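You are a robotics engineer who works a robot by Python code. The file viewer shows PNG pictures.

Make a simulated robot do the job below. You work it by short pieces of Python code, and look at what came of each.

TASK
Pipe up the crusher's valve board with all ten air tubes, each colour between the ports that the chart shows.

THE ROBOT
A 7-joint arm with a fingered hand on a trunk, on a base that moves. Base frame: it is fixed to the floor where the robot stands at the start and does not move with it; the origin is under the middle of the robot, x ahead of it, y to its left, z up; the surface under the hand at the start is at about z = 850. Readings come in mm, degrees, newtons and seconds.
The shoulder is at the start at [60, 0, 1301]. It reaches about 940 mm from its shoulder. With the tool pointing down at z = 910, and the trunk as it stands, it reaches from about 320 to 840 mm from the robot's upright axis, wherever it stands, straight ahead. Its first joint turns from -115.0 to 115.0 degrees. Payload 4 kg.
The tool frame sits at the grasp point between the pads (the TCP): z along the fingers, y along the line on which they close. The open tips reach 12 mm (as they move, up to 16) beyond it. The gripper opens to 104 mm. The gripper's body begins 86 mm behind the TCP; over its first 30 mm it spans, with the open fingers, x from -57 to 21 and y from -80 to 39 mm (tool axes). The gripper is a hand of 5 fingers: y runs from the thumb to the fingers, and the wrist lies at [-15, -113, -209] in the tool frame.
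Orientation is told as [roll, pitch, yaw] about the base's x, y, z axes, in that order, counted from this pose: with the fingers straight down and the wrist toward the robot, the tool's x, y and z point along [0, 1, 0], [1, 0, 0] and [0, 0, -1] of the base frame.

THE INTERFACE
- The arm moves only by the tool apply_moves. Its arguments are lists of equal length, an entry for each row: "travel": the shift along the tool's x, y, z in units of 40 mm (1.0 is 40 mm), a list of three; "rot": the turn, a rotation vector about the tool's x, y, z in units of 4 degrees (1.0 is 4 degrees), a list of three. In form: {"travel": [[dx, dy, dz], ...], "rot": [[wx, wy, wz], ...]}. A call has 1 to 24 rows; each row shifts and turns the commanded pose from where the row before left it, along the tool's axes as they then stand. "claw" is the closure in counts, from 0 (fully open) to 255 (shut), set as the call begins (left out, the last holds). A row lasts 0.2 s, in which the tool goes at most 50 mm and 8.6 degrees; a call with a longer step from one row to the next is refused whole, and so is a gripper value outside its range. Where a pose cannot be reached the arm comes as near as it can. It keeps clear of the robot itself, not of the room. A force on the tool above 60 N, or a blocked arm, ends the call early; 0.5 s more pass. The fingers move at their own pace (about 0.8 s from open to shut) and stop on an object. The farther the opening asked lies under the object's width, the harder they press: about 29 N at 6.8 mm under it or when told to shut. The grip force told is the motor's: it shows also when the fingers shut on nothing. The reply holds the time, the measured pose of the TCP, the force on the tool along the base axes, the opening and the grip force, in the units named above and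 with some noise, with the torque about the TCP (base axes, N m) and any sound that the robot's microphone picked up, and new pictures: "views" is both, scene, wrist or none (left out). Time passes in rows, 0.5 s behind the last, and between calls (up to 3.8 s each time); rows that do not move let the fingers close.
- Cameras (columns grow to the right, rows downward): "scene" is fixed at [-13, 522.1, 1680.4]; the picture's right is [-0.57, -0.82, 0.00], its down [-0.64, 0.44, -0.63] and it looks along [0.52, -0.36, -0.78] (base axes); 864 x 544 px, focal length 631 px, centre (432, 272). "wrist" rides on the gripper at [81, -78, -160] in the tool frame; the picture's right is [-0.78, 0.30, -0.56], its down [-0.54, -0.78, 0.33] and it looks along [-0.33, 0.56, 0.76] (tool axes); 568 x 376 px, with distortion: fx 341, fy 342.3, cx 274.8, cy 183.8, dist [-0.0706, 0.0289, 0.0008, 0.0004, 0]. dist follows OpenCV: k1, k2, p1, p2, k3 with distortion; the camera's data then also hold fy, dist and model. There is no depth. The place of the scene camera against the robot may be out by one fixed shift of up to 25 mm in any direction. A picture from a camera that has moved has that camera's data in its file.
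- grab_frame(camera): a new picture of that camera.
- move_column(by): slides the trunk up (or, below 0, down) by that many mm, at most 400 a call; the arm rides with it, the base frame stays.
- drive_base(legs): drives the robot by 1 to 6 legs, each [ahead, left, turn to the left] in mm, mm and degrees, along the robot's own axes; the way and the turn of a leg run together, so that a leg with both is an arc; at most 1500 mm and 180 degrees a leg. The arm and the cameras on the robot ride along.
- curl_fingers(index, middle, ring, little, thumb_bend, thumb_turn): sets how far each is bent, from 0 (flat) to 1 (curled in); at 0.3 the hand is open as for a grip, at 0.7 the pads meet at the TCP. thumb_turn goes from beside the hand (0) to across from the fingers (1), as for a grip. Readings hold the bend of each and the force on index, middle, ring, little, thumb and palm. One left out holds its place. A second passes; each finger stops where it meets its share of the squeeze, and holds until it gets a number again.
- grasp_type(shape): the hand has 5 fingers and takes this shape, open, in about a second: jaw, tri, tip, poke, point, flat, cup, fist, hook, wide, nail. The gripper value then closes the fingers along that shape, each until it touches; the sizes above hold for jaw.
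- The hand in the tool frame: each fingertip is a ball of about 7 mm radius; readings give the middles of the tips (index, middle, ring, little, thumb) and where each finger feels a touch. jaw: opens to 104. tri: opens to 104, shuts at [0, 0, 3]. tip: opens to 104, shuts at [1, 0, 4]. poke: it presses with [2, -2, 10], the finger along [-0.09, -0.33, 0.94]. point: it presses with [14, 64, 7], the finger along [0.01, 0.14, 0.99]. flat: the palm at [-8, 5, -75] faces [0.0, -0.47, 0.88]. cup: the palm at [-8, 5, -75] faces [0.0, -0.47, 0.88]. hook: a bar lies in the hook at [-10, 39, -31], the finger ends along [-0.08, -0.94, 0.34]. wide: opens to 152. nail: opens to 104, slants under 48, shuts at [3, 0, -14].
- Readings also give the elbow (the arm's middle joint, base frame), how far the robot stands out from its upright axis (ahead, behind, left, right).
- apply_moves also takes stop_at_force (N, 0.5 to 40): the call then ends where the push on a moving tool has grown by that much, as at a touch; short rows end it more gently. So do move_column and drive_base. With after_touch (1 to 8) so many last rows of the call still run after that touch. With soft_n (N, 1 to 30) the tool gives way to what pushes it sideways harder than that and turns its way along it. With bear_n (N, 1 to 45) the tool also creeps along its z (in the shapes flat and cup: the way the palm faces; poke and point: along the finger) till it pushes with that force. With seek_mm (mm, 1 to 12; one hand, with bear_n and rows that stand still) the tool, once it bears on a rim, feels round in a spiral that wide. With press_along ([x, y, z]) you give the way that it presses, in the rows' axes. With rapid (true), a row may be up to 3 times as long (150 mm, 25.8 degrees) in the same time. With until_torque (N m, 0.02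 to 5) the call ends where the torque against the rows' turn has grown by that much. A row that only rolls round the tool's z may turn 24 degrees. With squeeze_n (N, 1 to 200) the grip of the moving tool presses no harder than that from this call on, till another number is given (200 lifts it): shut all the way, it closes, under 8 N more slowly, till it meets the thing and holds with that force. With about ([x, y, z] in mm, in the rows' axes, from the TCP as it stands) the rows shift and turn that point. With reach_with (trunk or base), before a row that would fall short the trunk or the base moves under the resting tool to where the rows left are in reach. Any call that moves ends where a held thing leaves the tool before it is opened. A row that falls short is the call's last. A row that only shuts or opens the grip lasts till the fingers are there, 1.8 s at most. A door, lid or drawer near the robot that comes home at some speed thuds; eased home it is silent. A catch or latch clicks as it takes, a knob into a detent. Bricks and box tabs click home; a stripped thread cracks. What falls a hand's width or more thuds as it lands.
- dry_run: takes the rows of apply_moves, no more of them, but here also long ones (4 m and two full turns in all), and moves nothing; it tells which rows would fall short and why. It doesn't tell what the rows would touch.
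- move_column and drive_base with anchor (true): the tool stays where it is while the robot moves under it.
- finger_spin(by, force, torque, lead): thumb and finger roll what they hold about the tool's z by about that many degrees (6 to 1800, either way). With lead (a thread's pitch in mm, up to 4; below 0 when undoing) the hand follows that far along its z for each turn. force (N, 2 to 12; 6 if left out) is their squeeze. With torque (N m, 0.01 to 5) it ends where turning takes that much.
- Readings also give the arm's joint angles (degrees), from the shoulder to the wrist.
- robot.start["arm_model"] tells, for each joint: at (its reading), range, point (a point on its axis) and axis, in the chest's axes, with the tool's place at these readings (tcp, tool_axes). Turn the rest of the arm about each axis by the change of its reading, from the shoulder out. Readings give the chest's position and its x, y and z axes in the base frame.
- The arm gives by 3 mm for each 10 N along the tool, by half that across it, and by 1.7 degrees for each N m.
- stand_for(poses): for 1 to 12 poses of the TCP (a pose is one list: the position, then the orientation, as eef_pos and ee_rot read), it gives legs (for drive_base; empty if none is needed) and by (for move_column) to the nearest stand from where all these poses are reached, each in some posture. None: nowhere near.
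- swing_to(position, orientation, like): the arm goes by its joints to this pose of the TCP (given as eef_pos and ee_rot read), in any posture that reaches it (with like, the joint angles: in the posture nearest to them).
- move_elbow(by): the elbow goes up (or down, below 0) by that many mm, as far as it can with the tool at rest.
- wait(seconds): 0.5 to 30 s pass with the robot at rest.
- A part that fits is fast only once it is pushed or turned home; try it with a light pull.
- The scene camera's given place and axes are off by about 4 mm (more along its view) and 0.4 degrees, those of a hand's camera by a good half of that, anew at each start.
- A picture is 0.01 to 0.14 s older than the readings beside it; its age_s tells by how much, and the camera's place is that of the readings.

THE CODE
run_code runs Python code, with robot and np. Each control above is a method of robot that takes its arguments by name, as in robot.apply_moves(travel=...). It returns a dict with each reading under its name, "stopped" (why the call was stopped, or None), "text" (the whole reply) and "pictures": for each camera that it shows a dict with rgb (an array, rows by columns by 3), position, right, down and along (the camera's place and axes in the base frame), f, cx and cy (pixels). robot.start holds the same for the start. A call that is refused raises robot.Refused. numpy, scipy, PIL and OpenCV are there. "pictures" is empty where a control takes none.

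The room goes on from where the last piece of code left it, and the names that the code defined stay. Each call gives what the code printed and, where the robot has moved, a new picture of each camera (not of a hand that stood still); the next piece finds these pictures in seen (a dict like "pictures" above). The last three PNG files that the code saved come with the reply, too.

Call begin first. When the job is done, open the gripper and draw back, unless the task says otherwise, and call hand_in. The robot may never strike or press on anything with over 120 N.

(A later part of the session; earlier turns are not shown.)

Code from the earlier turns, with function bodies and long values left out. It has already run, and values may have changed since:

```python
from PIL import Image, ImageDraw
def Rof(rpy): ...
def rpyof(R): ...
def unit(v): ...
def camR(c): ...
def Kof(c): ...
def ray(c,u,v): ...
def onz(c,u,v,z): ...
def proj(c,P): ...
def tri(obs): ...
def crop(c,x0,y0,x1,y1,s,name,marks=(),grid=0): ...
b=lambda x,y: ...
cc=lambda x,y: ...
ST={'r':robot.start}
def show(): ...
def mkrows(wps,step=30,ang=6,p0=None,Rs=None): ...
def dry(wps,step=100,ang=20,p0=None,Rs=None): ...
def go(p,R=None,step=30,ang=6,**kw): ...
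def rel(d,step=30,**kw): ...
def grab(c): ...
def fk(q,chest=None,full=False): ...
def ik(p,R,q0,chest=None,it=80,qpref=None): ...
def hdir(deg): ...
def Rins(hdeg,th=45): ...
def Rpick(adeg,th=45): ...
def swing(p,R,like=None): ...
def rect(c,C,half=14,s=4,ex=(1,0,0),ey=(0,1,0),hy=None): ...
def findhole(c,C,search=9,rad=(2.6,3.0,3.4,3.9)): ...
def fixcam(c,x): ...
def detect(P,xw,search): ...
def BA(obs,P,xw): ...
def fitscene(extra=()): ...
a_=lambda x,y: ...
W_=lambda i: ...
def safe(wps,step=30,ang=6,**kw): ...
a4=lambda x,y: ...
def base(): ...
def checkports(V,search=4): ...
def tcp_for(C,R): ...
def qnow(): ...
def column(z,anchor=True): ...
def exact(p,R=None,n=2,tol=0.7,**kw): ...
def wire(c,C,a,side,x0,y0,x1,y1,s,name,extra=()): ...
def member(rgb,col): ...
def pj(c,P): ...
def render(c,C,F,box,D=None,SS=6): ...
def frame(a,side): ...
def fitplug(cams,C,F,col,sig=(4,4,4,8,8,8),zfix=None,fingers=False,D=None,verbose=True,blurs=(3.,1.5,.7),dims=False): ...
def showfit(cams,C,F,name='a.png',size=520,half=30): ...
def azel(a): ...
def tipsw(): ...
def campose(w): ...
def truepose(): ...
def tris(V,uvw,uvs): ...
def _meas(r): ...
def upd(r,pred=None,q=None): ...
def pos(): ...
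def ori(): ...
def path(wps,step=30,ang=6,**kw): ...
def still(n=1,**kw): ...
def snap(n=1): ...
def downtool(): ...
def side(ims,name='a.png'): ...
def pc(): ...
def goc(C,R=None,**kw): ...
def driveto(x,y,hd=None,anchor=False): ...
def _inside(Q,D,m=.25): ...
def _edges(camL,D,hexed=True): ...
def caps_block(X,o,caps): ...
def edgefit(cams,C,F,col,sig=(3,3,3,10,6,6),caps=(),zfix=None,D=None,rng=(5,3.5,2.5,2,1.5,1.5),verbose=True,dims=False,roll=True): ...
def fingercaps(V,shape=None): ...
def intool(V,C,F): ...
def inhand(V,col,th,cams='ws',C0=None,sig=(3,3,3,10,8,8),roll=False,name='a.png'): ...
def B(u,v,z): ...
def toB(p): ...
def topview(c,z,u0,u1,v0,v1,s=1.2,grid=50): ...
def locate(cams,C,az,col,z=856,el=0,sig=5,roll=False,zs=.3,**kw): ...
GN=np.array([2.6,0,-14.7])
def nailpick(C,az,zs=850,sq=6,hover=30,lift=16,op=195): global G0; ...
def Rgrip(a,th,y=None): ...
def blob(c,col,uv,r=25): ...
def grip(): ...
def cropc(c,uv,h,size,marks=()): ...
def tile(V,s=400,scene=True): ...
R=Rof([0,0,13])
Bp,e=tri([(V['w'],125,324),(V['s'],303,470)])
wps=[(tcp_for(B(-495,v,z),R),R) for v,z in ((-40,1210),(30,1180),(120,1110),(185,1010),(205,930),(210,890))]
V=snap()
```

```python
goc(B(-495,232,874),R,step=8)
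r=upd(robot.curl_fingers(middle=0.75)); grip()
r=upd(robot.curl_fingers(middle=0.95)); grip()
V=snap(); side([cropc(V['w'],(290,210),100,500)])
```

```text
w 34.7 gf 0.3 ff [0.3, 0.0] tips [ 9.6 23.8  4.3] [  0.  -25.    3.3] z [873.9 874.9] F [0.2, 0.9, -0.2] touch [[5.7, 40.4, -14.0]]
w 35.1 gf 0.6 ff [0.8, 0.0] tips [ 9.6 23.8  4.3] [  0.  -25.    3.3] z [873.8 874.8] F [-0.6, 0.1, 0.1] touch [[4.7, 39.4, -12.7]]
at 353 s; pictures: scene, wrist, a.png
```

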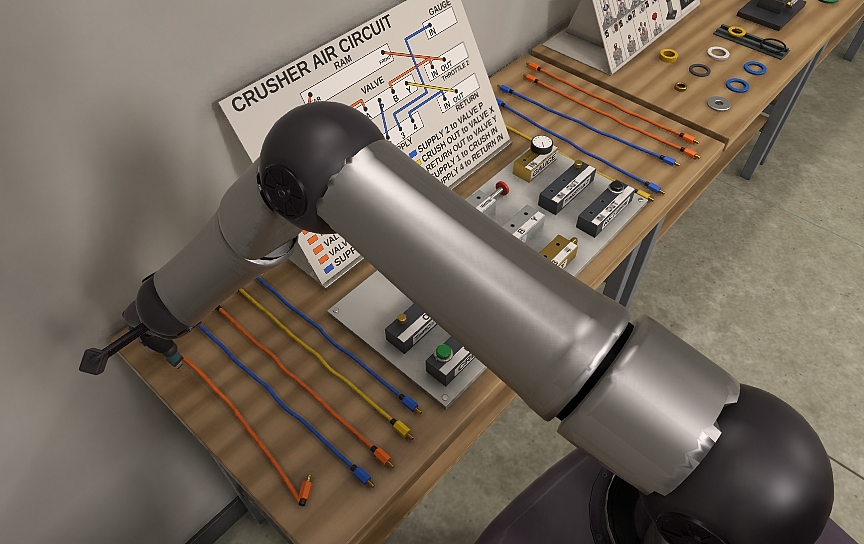

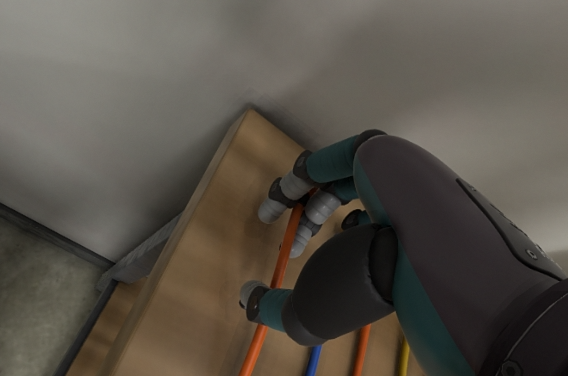

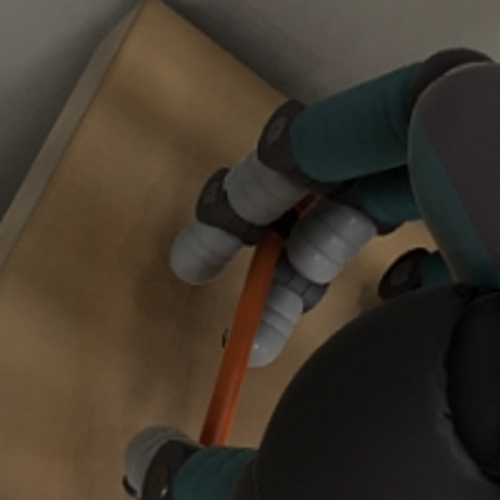

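```python
r=ST['r']; print(r['bend'],r['finger forces'],r['fingertips'],r.get('touch'))
still(1,squeeze_n=20)
r=upd(robot.curl_fingers(index=0.42,middle=0.95)); print(r['bend'],r['finger forces'],r['fingertips'],r.get('touch'))
V=snap(); side([cropc(V['w'],(290,210),100,500)])
```

```text
[0.57, 0.71, 0.95, 0.96, 0.57, 1.0] [1.3, 0.4, 0.0, 0.0, 0.0, 0.1] [[9.6, 23.8, 4.3], [-9.7, 11.2, -0.8], [-24.8, -6.8, -54.9], [-35.7, -8.4, -62.7], [0.0, -25.0, 3.3]] [[4.8, 37.3, -12.6], [-6.9, 37.5, -15.2], None, None, None]
[0.46, 0.79, 0.95, 0.96, 0.5, 1.0] [0.9, 0.8, 0.1, 0.0, 0.0, 0.0] [[12.6, 37.0, 4.5], [-9.5, -8.1, -15.2], [-24.8, -6.8, -54.9], [-35.7, -8.4, -62.7], [-0.4, -26.0, 3.1]] [[6.8, 42.1, -10.0], [-5.0, 24.0, -16.8], None, None, None]
at 356 s; pictures: scene, wrist, a.png
```

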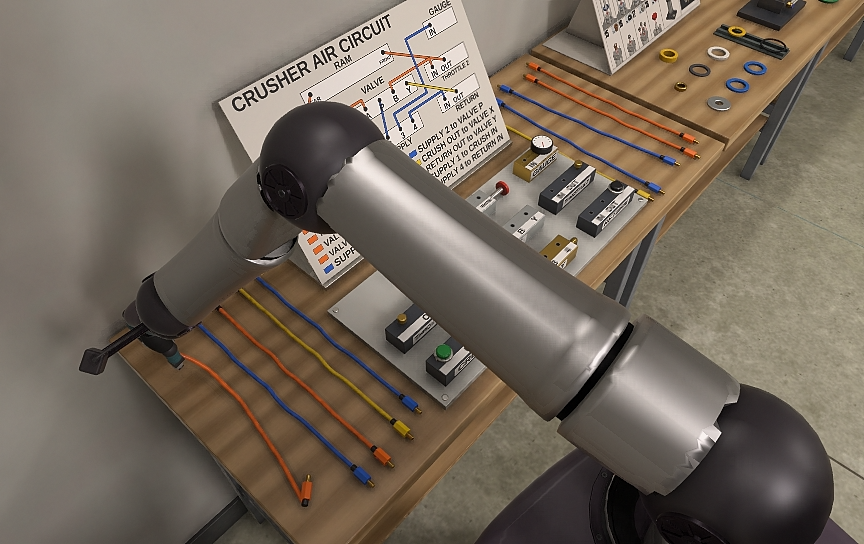

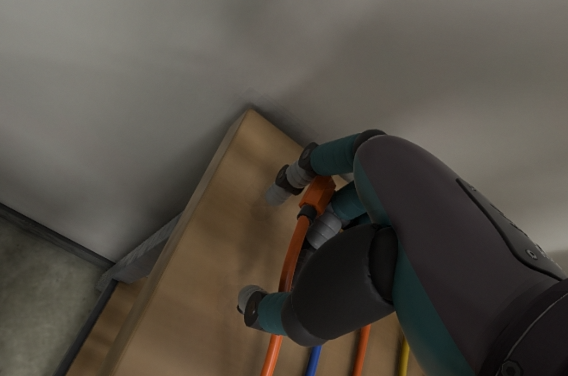

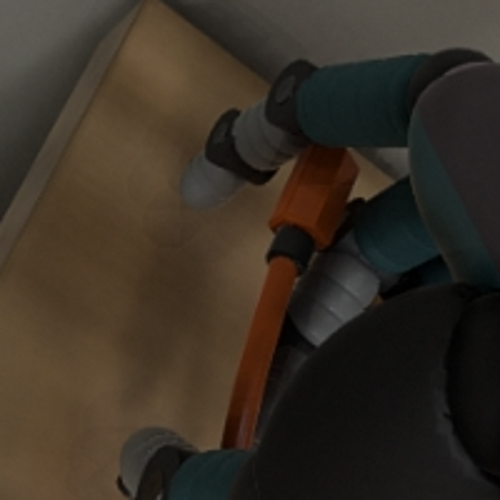

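```python
for i in range(3):
    r=upd(robot.curl_fingers(index=0.3,middle=0.95)); print(r['bend'],r['finger forces'],r.get('touch'))
    if not r.get('touch'): break
V=snap()
```

```text
[0.32, 0.89, 0.95, 0.96, 0.49, 1.0] [3.8, 3.4, 0.0, 0.0, 0.0, 0.0] [[6.7, 33.1, -49.0], [-3.3, 28.1, -47.0], None, None, None]
[0.28, 0.95, 0.95, 0.96, 0.48, 1.0] [3.0, 2.4, 0.0, 0.1, 0.0, 0.0] [[2.4, 37.8, -49.7], [-5.0, 26.8, -45.9], None, None, None]
[0.31, 0.94, 0.95, 0.96, 0.48, 1.0] [7.6, 7.2, 0.0, 0.1, 0.1, 0.1] [[4.6, 36.5, -49.1], [-4.7, 27.2, -47.1], None, None, None]
at 363 s; pictures: scene, wrist
```

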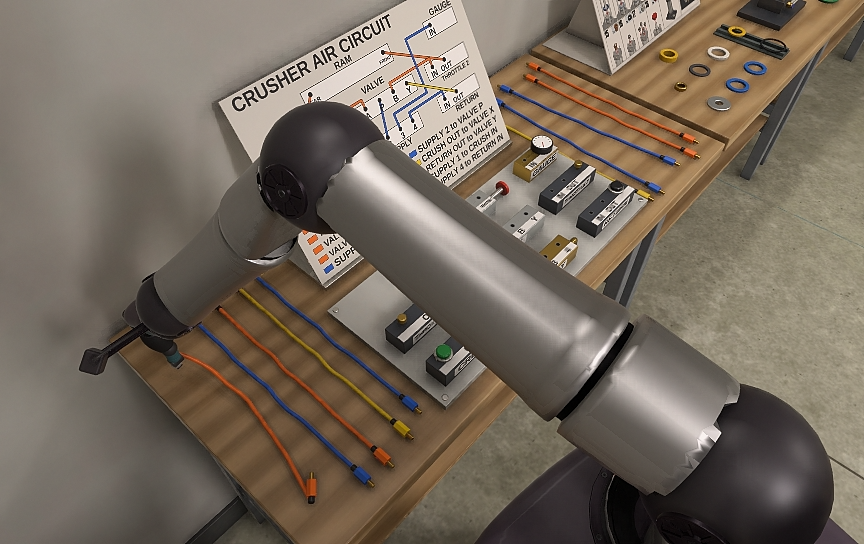

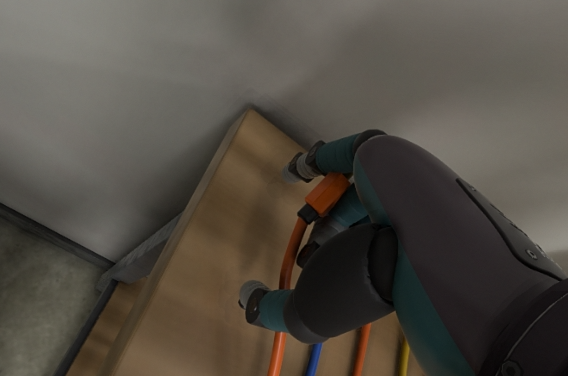

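```python
goc(B(-495,215,874),R,step=8)
for ix in (0.15,0.05,0.0):
    r=upd(robot.curl_fingers(index=ix,middle=1.0)); print(r['bend'],r['finger forces'],r.get('touch'),toB(tipsw()[0]))
    if not r.get('touch'): break
V=snap()
```

```text
[0.15, 0.95, 0.95, 0.96, 0.51, 1.0] [1.8, 1.5, 0.0, 0.1, 0.0, 0.0] [[1.8, 46.2, -46.9], [-3.0, 30.0, -38.6], None, None, None] [-499.8   294.64  886.19]
[0.04, 1.0, 0.95, 0.96, 0.58, 1.0] [0.1, 0.0, 0.0, 0.0, 0.0, 0.0] None [-505.47  307.82  897.68]
at 371 s; pictures: scene, wrist
```

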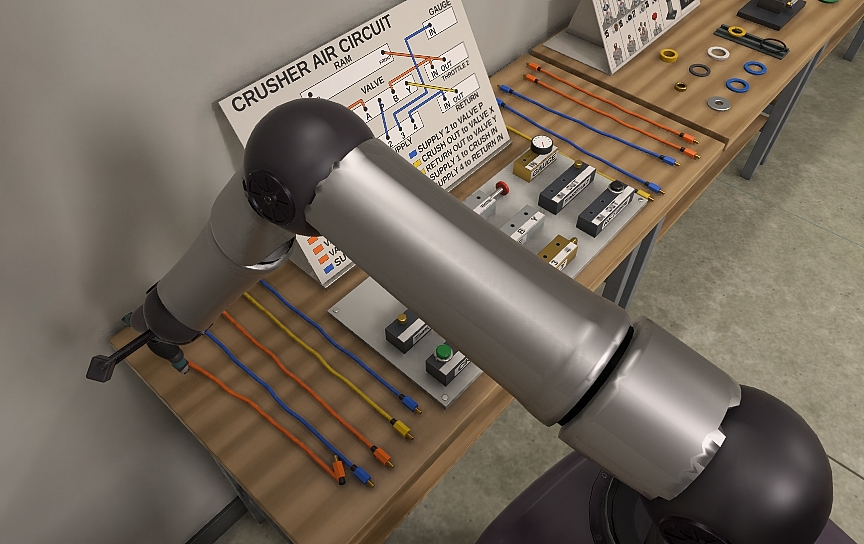

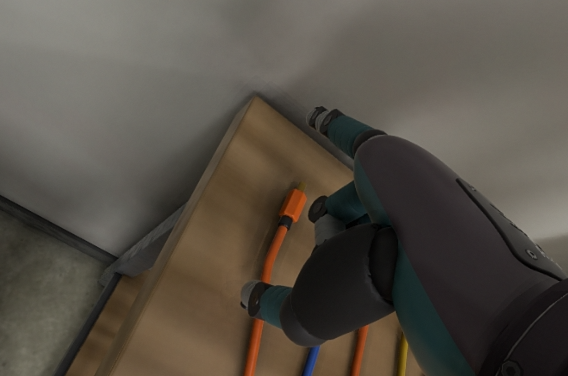

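```python
goc(B(-490,190,930),R,step=15)
upd(robot.grasp_type(shape='nail')); G0=GN.copy(); still(3,claw=200,squeeze_n=200)
safe([(tcp_for(B(-470,0,960),Rof([0,0,-20])),Rof([0,0,-20])),(tcp_for(B(-450,-90,910),Rpick(200,90)),Rpick(200,90))]); V=snap(); show()
side([topview(V['w'],854,-520,-400,-150,-10,5,20),topview(V['s'],854,-520,-400,-150,-10,5,20)])
```

```text
t 379.7 p [320.1, 431.2, 894.0] rpy [0.2, 0.3, -70.1] F [0.4, 0.3, -0.1] T [0.0, -0.01, -0.01] w 23.2 gf 0.1 ff [0.0, 0.0, 0.0, 0.1, 0.0, 0.0] q [-28.0, 62.0, 19.8, 108.5, 110.7, -56.6, -5.8]
at 380 s; pictures: scene, wrist, a.png
```

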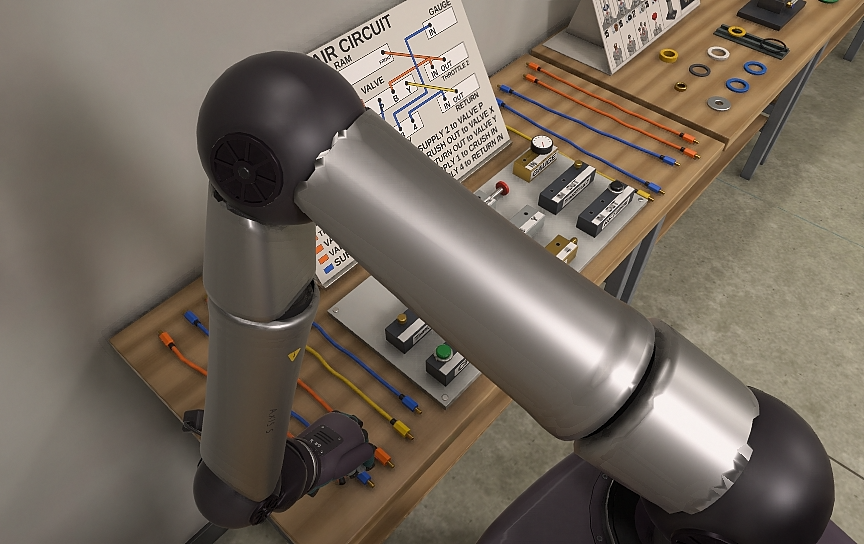

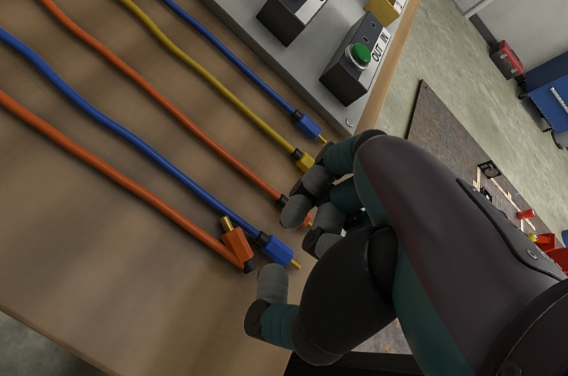

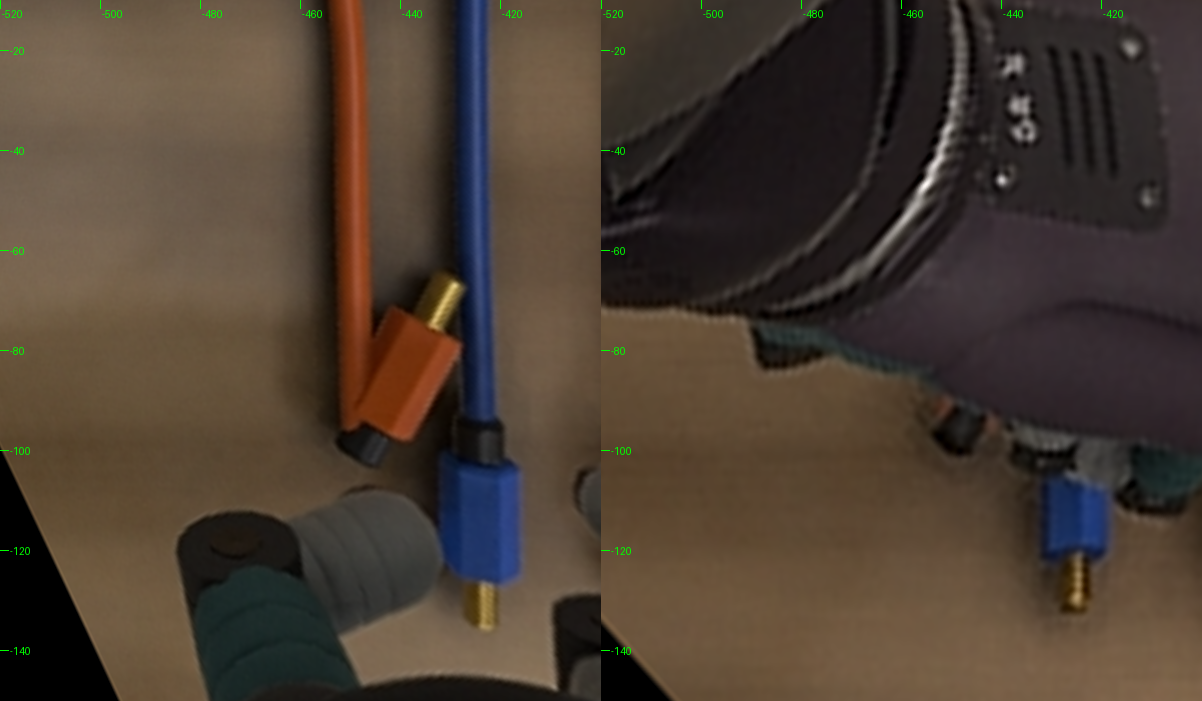

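```python
goc(B(-470,30,915),Rpick(195,90)); V=snap()
side([topview(V['w'],853,-530,-400,-20,200,4,20),topview(V['s'],853,-530,-400,80,300,4,20)])
```

```text
at 381 s; pictures: scene, wrist, a.png
```

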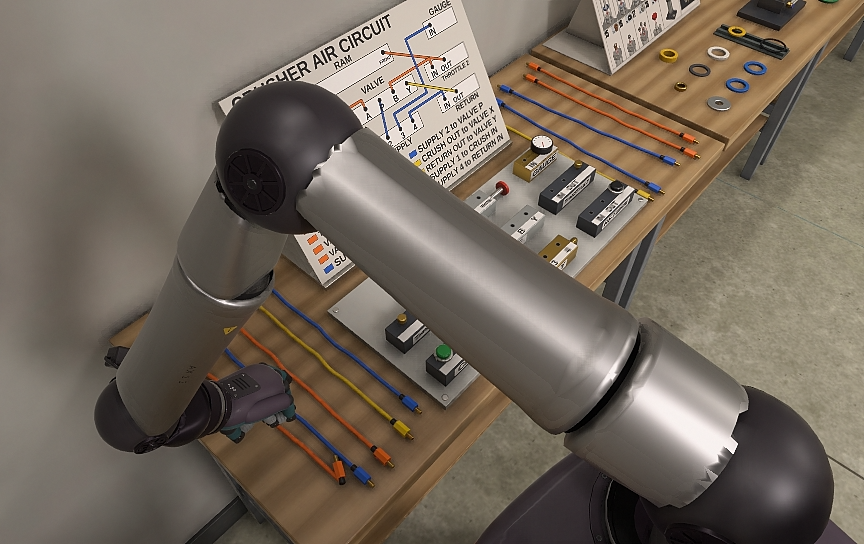

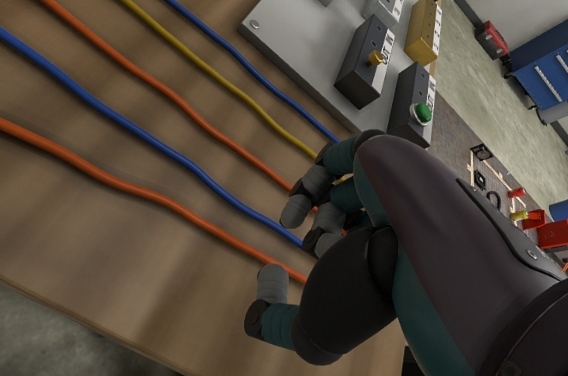

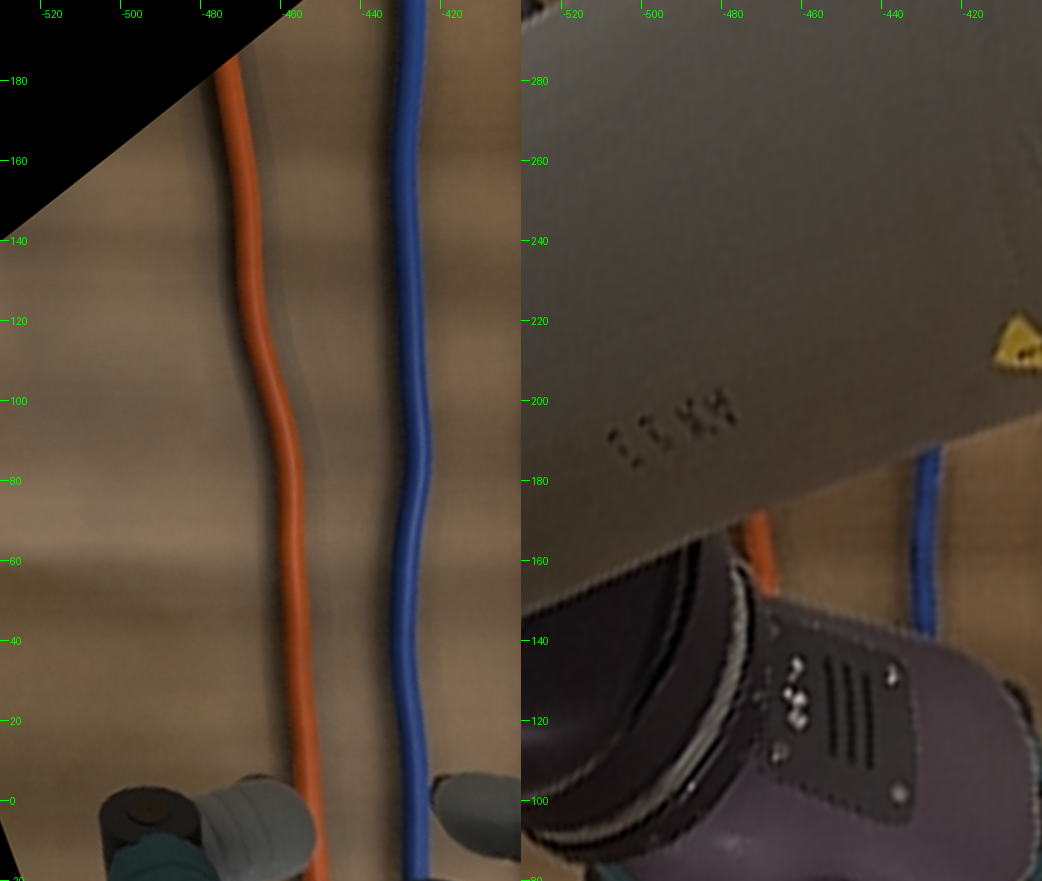

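```python
r=nailpick(B(-458,50,853),195,op=212,sq=5,lift=10,hover=20)
V=snap(); T_=[tile(V,scene=False)]
if not r['stopped']:
    r=rel([0,0,15],step=8); grip()
    if not r['stopped']:
        R=Rpick(180,90); r=goc(B(-485,45,880),R,step=6,ang=3); grip()
        still(10); grip()
V=snap(); T_.append(tile(V,scene=False)); side(T_)
```

```text
STOPPED: stopped in row 6: the force on the tool changed by as much as was asked; the commanded pose now lies on the ro
w 17.9 gf 0.1 ff [0.0, 0.0] tips [  3.   15.7 -14.3] [  2.2 -18.  -14.8] z [859.  859.3] F [0.0, -0.2, 2.8] touch None
w 0.1 gf 5.2 ff [0.1, 0.1] tips [  3.9   5.5 -12.8] [  2.   -9.2 -14.8] z [858.3 860.3] F [0.5, -0.7, 2.6] touch None
w 0.1 gf 5.3 ff [0.1, 0.0] tips [  3.9   5.5 -12.8] [  2.   -9.2 -14.8] z [867.9 869.9] F [-0.8, -0.4, -0.5] touch None
w 0.1 gf 5.1 ff [0.0, 0.0] tips [  3.9   5.5 -12.8] [  2.   -9.2 -14.8] z [883. 885.] F [-0.4, -0.8, -0.3] touch None
w 0.1 gf 5.2 ff [0.0, 0.0] tips [  3.9   5.5 -12.8] [  2.   -9.2 -14.8] z [877.8 879.8] F [-0.5, 0.1, -0.2] touch None
w 0.1 gf 5.1 ff [0.0, 0.0] tips [  3.9   5.5 -12.8] [  2.   -9.2 -14.8] z [877.8 879.8] F [0.7, -0.3, 1.1] touch None
at 396 s; pictures: scene, wrist, a.png
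```

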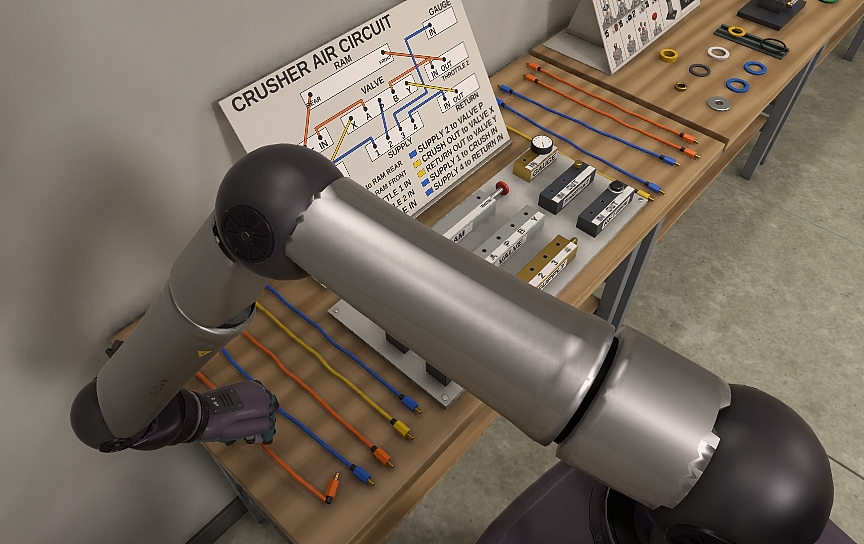

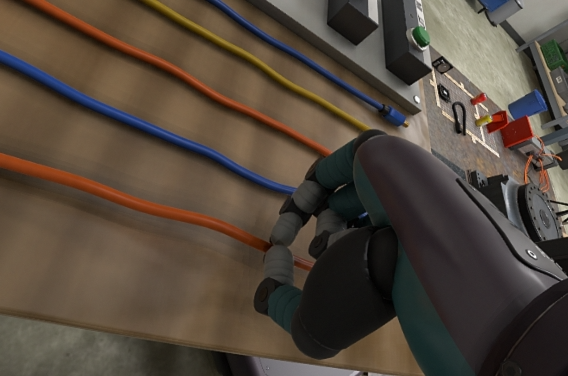

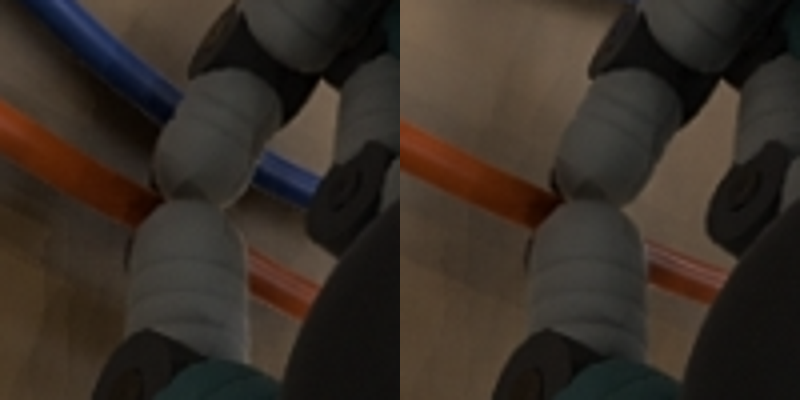

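```python
R=Rpick(190,90); r=goc(B(-485,30,990),R,step=10,ang=3); still(8); V=snap(); Image.fromarray(V['s']['rgb']).save('a.png')
```

```text
at 401 s; pictures: scene, wrist, a.png
```

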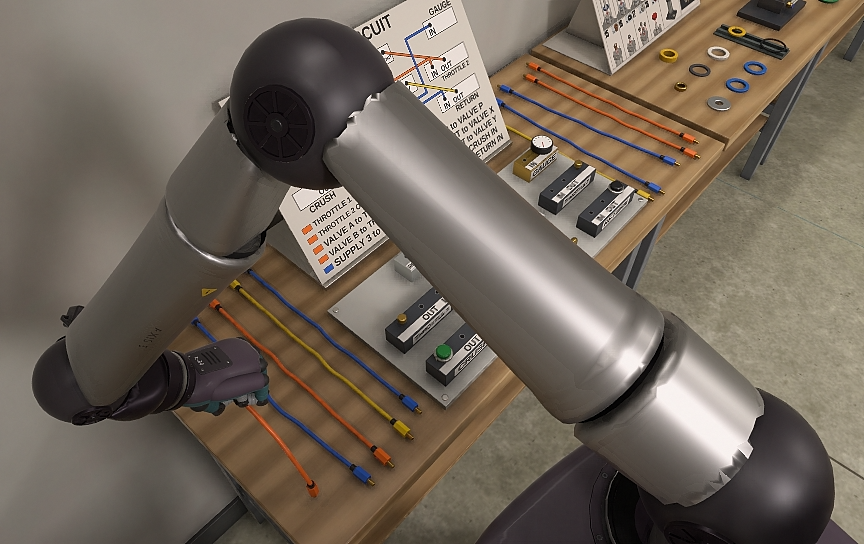

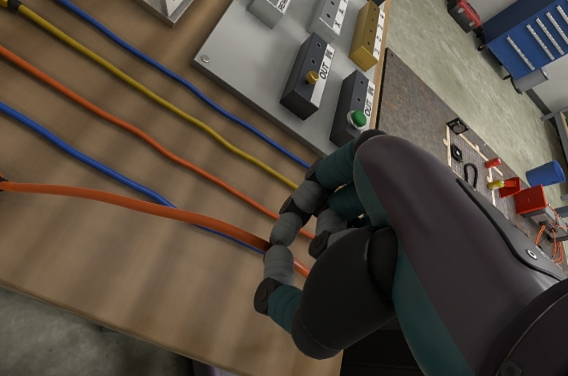

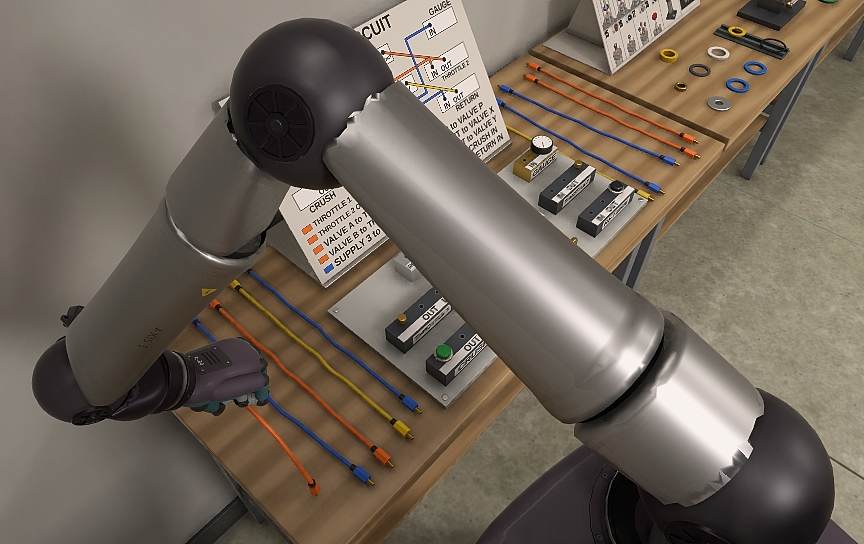

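```python
R=Rpick(193,90)
safe([(tcp_for(B(-485,v,z),R),R) for v,z in ((32,975),(48,955),(68,915),(72,866))],step=8)
still(5,claw=205,squeeze_n=200); rel([0,0,35],step=12)
goc(B(-480,-80,905),R); V=snap()
side([topview(V['w'],854,-530,-410,-150,-10,5,20),topview(V['s'],854,-530,-410,-150,-10,5,20)])
```

```text
at 411 s; pictures: scene, wrist, a.png
```

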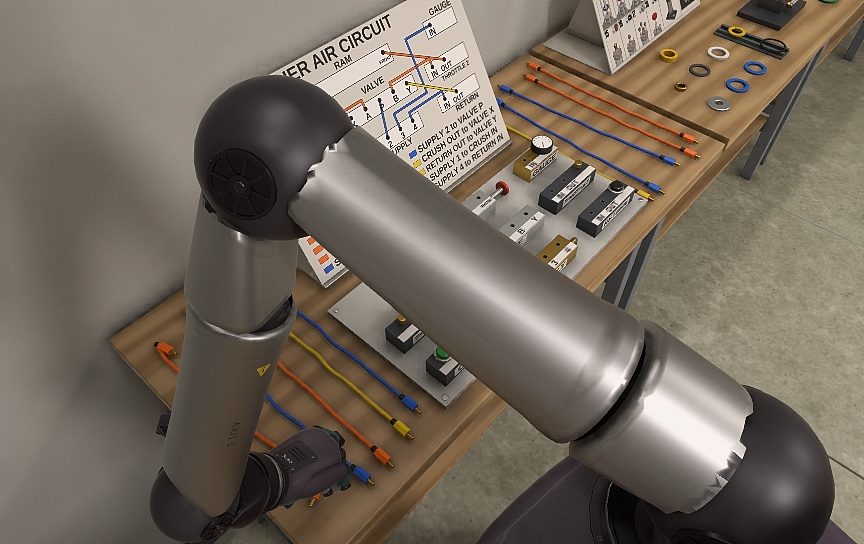

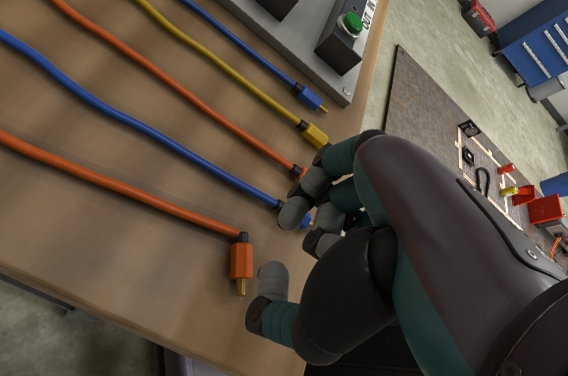

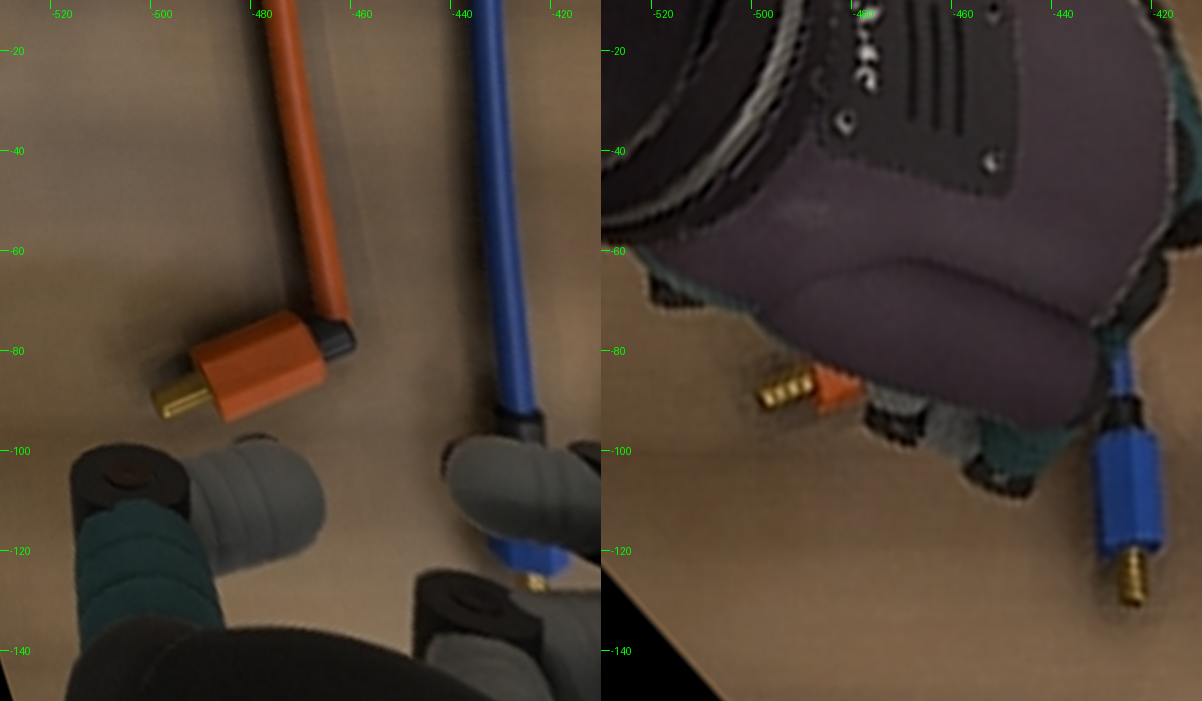

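```python
Vb=V
side([crop(V['s'],135,325,195,385,10,None,grid=10)])
```

```text
at 411 s; pictures: a.png
```

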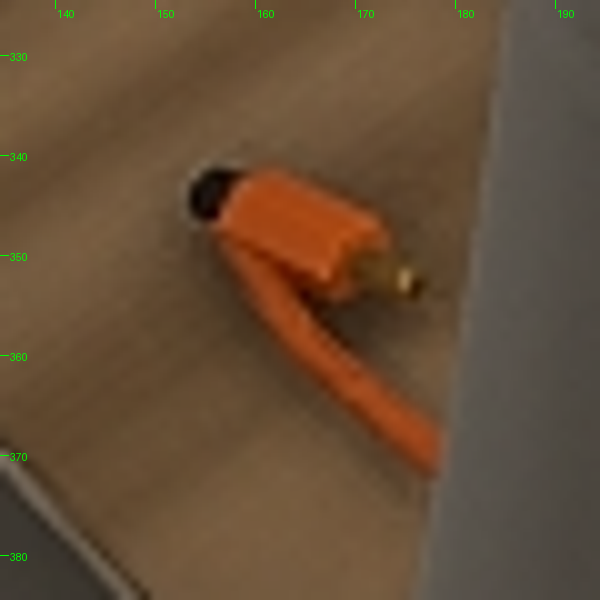

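```python
r=nailpick(B(-464.7,-60,853),202,op=208,sq=5,lift=10,hover=20)
r=rel([0,0,60],step=8); still(6)
V=snap(); side([cropc(V['w'],(290,270),80,560),cropc(V['s'],proj(V['s'],pc()),40,560)])
```

```text
STOPPED: stopped in row 7: the force on the tool changed by as much as was asked; the commanded pose now lies on the ro
w 19.3 gf 0.0 ff [0.0, 0.1] tips [  3.6  17.2 -13.9] [  2.2 -18.  -14.7] z [858.5 859.3] F [0.5, -0.5, 2.9] touch None
w 0.1 gf 5.4 ff [0.0, 0.0] tips [  4.4   7.6 -12.8] [  1.5  -8.1 -13.4] z [859.8 860.4] F [-0.2, -0.9, 2.8] touch None
w 0.1 gf 5.2 ff [0.0, 0.2] tips [  4.4   7.6 -12.8] [  1.5  -8.1 -13.4] z [867.7 868.3] F [-0.2, -0.9, 0.4] touch None
at 425 s; pictures: scene, wrist, a.png
```

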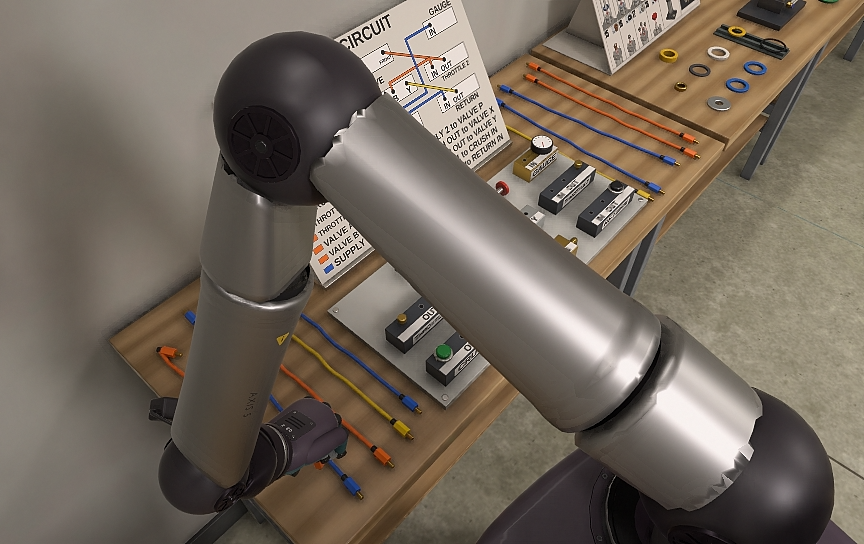

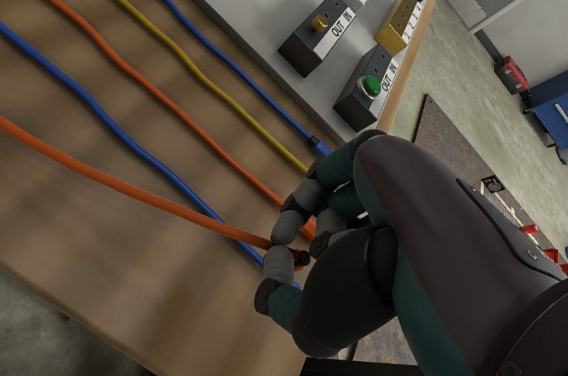

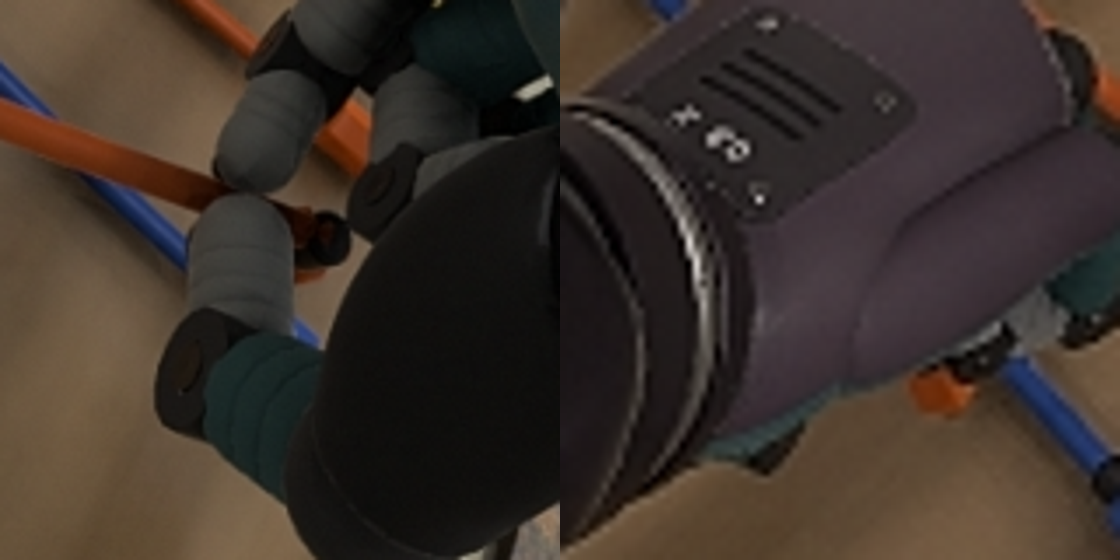

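```python
R=Rpick(202,90)
safe([(tcp_for(B(-470,v,z),R),R) for v,z in ((-30,1000),(20,1130),(40,1270))],step=15)
V=snap(); Image.fromarray(V['s']['rgb']).save('a.png'); show()
wps=[(tcp_for(B(u,v,1280),Rpick(az,90)),Rpick(az,90)) for u,v,az in ((-400,30,250),(-300,20,300),(-200,10,340),(-130,0,373))]
print(dry(wps,60,12)['text'])
```

```text
t 435.0 p [443.9, 477.4, 1256.2] rpy [0.3, 0.1, -68.1] F [0.6, -0.2, -0.2] T [-0.04, 0.02, 0.02] w 0.1 gf 4.8 ff [0.0, 0.1, 0.0, 0.0, 0.0, 0.0] q [-15.2, 31.3, 35.5, 81.4, 130.4, -93.3, -55.2]
would fall short: row 12, 13, 14, 15, 16, 17 (row 12: joint 7 at its end (1 is at the shoulder); short by 22.0 mm and 9.0 degrees; another posture of the arm reaches the last pose; with reach_with the robot looks for a place from which the rows are in reach)
fingertips at the last pose, as now bent (base frame): [[480.0, 144.0, 1278.0], [495.0, 138.0, 1322.0], [511.0, 139.0, 1329.0], [523.0, 141.0, 1334.0], [485.0, 129.0, 1279.0]]
at 436 s; pictures: scene, wrist, a.png
```

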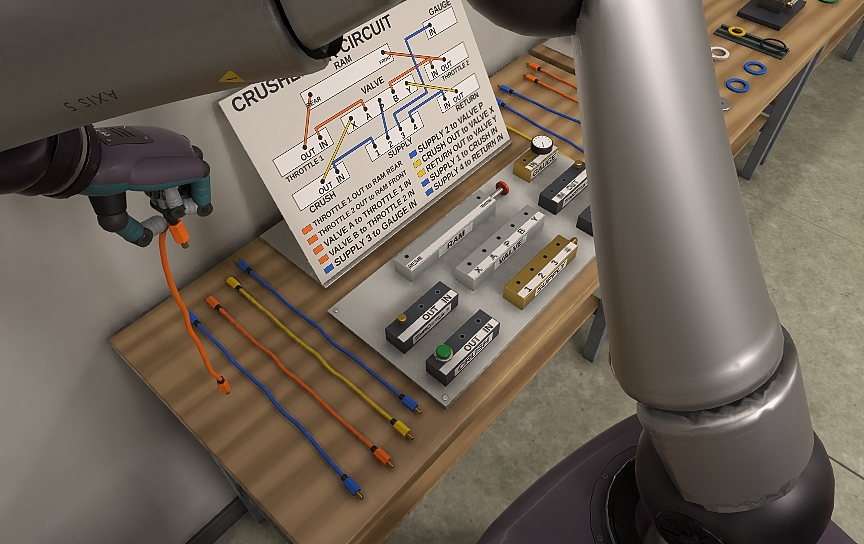

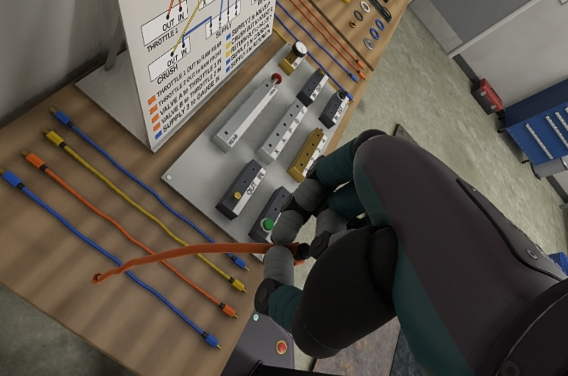

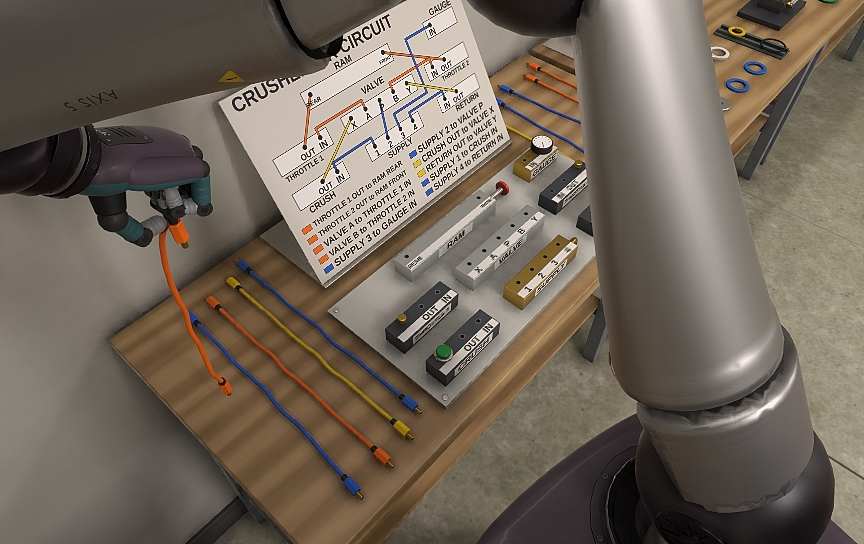

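```python
goc(B(-470,-30,1275),R,step=10)
driveto(0,20); show(); print(toB(pc()))
for az in (283,310,330):
    wps=[(tcp_for(B(-150,-40,1275),Rpick(az,90)),Rpick(az,90)),(tcp_for(B(-132,70,950),Rpick(az,90)),Rpick(az,90))]
    print(az,dry(wps,50,10)['text'].split('\n')[0])
```

```text
base [-0.9  9.7  0.9] chest [-2.5, 15.2, 1269.0]
t 444.8 p [424.1, 218.4, 1260.3] rpy [-0.5, 0.1, -67.7] F [-1.2, -0.3, -0.3] T [-0.02, 0.0, 0.0] w 0.1 gf 5.2 ff [0.0, 0.0, 0.0, 0.0, 0.0, 0.0] q [-13.3, 21.8, 38.4, 93.9, 135.8, -91.7, -51.8]
[-221.22  -34.91 1274.98]
283 every row is in reach
310 every row is in reach
330 would fall short: row 15, 16, 17, 18, 19, 20 (row 15: joint 7 at its end (1 is at the shoulder); short by 38.0 mm and 1.0 degrees; another posture of the arm reaches the last pose; with reach_with the robot looks for a place from which the rows are in reach)
at 446 s; pictures: scene, wrist
```

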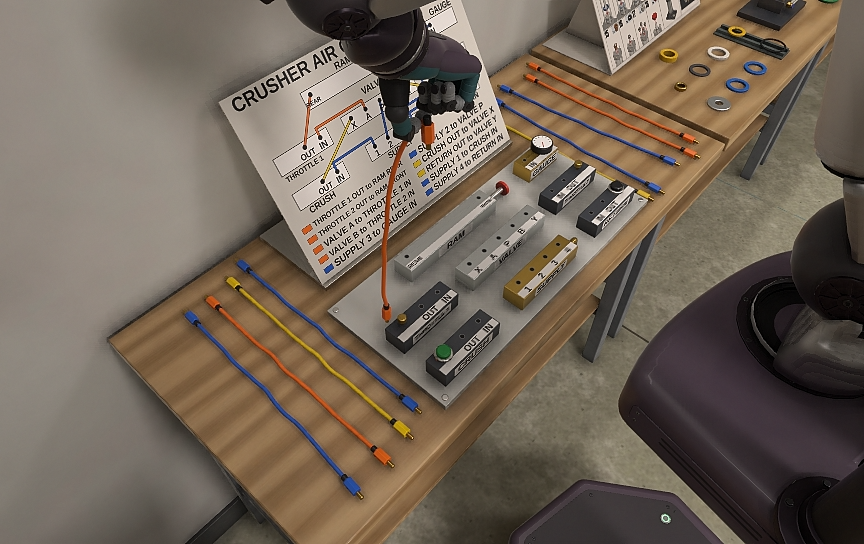

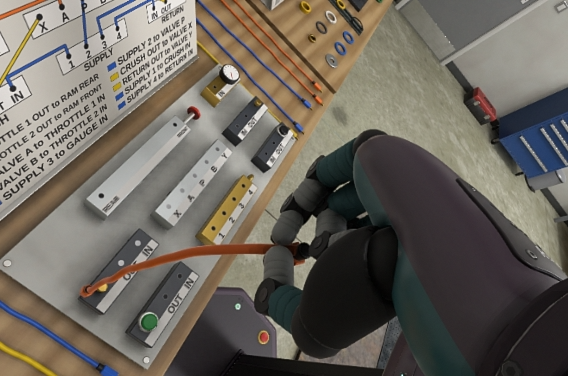

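```python
R=Rpick(310,90)
safe([(tcp_for(B(-90,-100,1275),R),R),(tcp_for(B(-80,-160,1270),R),R)],step=14,ang=4); still(5)
safe([(tcp_for(B(-80,-160,1120),R),R),(tcp_for(B(-110,-40,1050),R),R),(tcp_for(B(-140,70,985),R),R)],step=14); still(6); show()
V=snap(); side([cropc(V['w'],(290,270),80,560),cropc(V['s'],proj(V['s'],pc()-[0,0,30]),50,560)])
```

```text
t 469.7 p [551.3, 161.2, 971.1] rpy [-0.3, 0.1, 40.4] F [-0.7, 0.9, 0.1] T [0.0, 0.0, 0.0] w 0.1 gf 5.1 ff [0.0, 0.0, 0.0, 0.1, 0.1, 0.0] q [45.2, 98.0, 81.4, 104.5, 63.6, -49.8, -152.6]
at 470 s; pictures: scene, wrist, a.png
```

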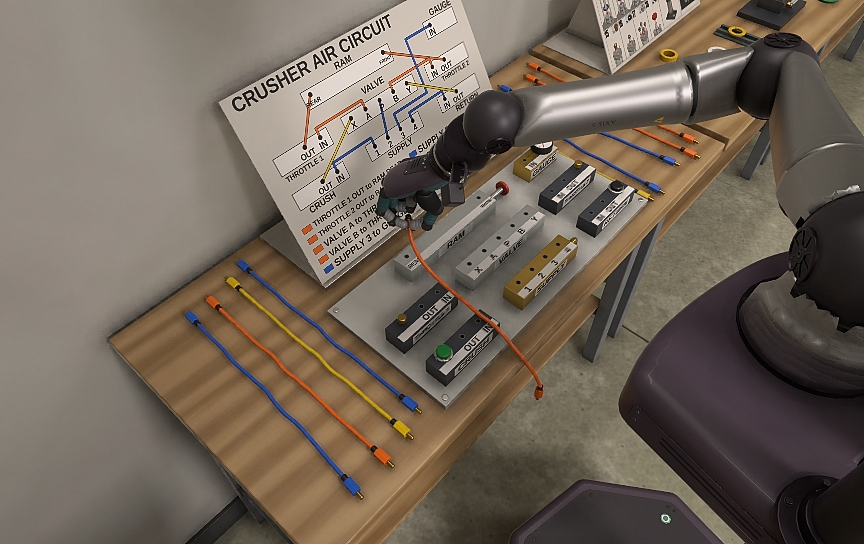

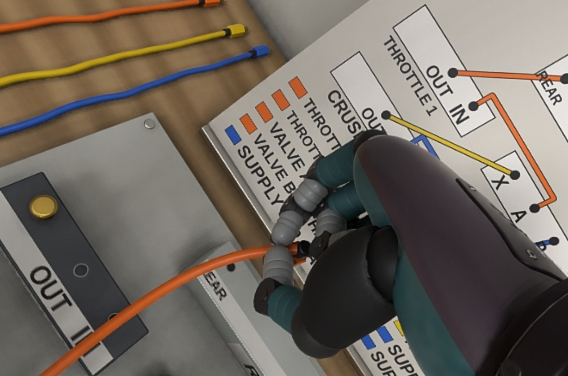

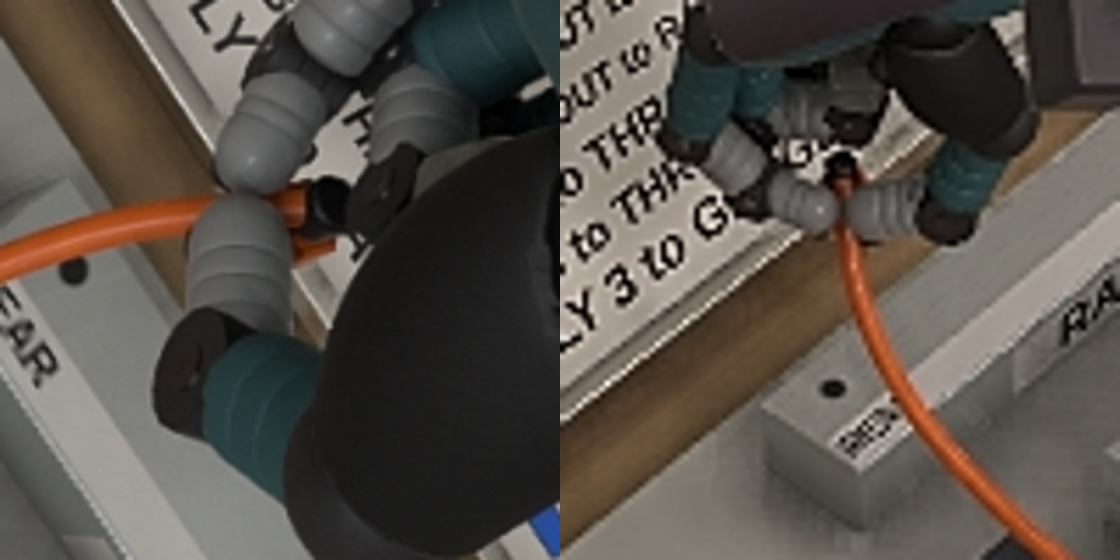

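```python
VS=[V]; T_=[]
Cc=pc()
for az,th in ((275,90),(275,65),(240,65)):
    goc(Cc,Rpick(az,th),step=10,ang=4); still(6); V=snap(); VS.append(V)
    J=Image.new('RGB',(450,900)); J.paste(cropc(V['w'],(290,270),50,450),(0,0)); J.paste(cropc(V['s'],proj(V['s'],pc()-[0,0,20]),30,450),(0,450)); T_.append(J)
side(T_)
```

```text
at 482 s; pictures: scene, wrist, a.png
```

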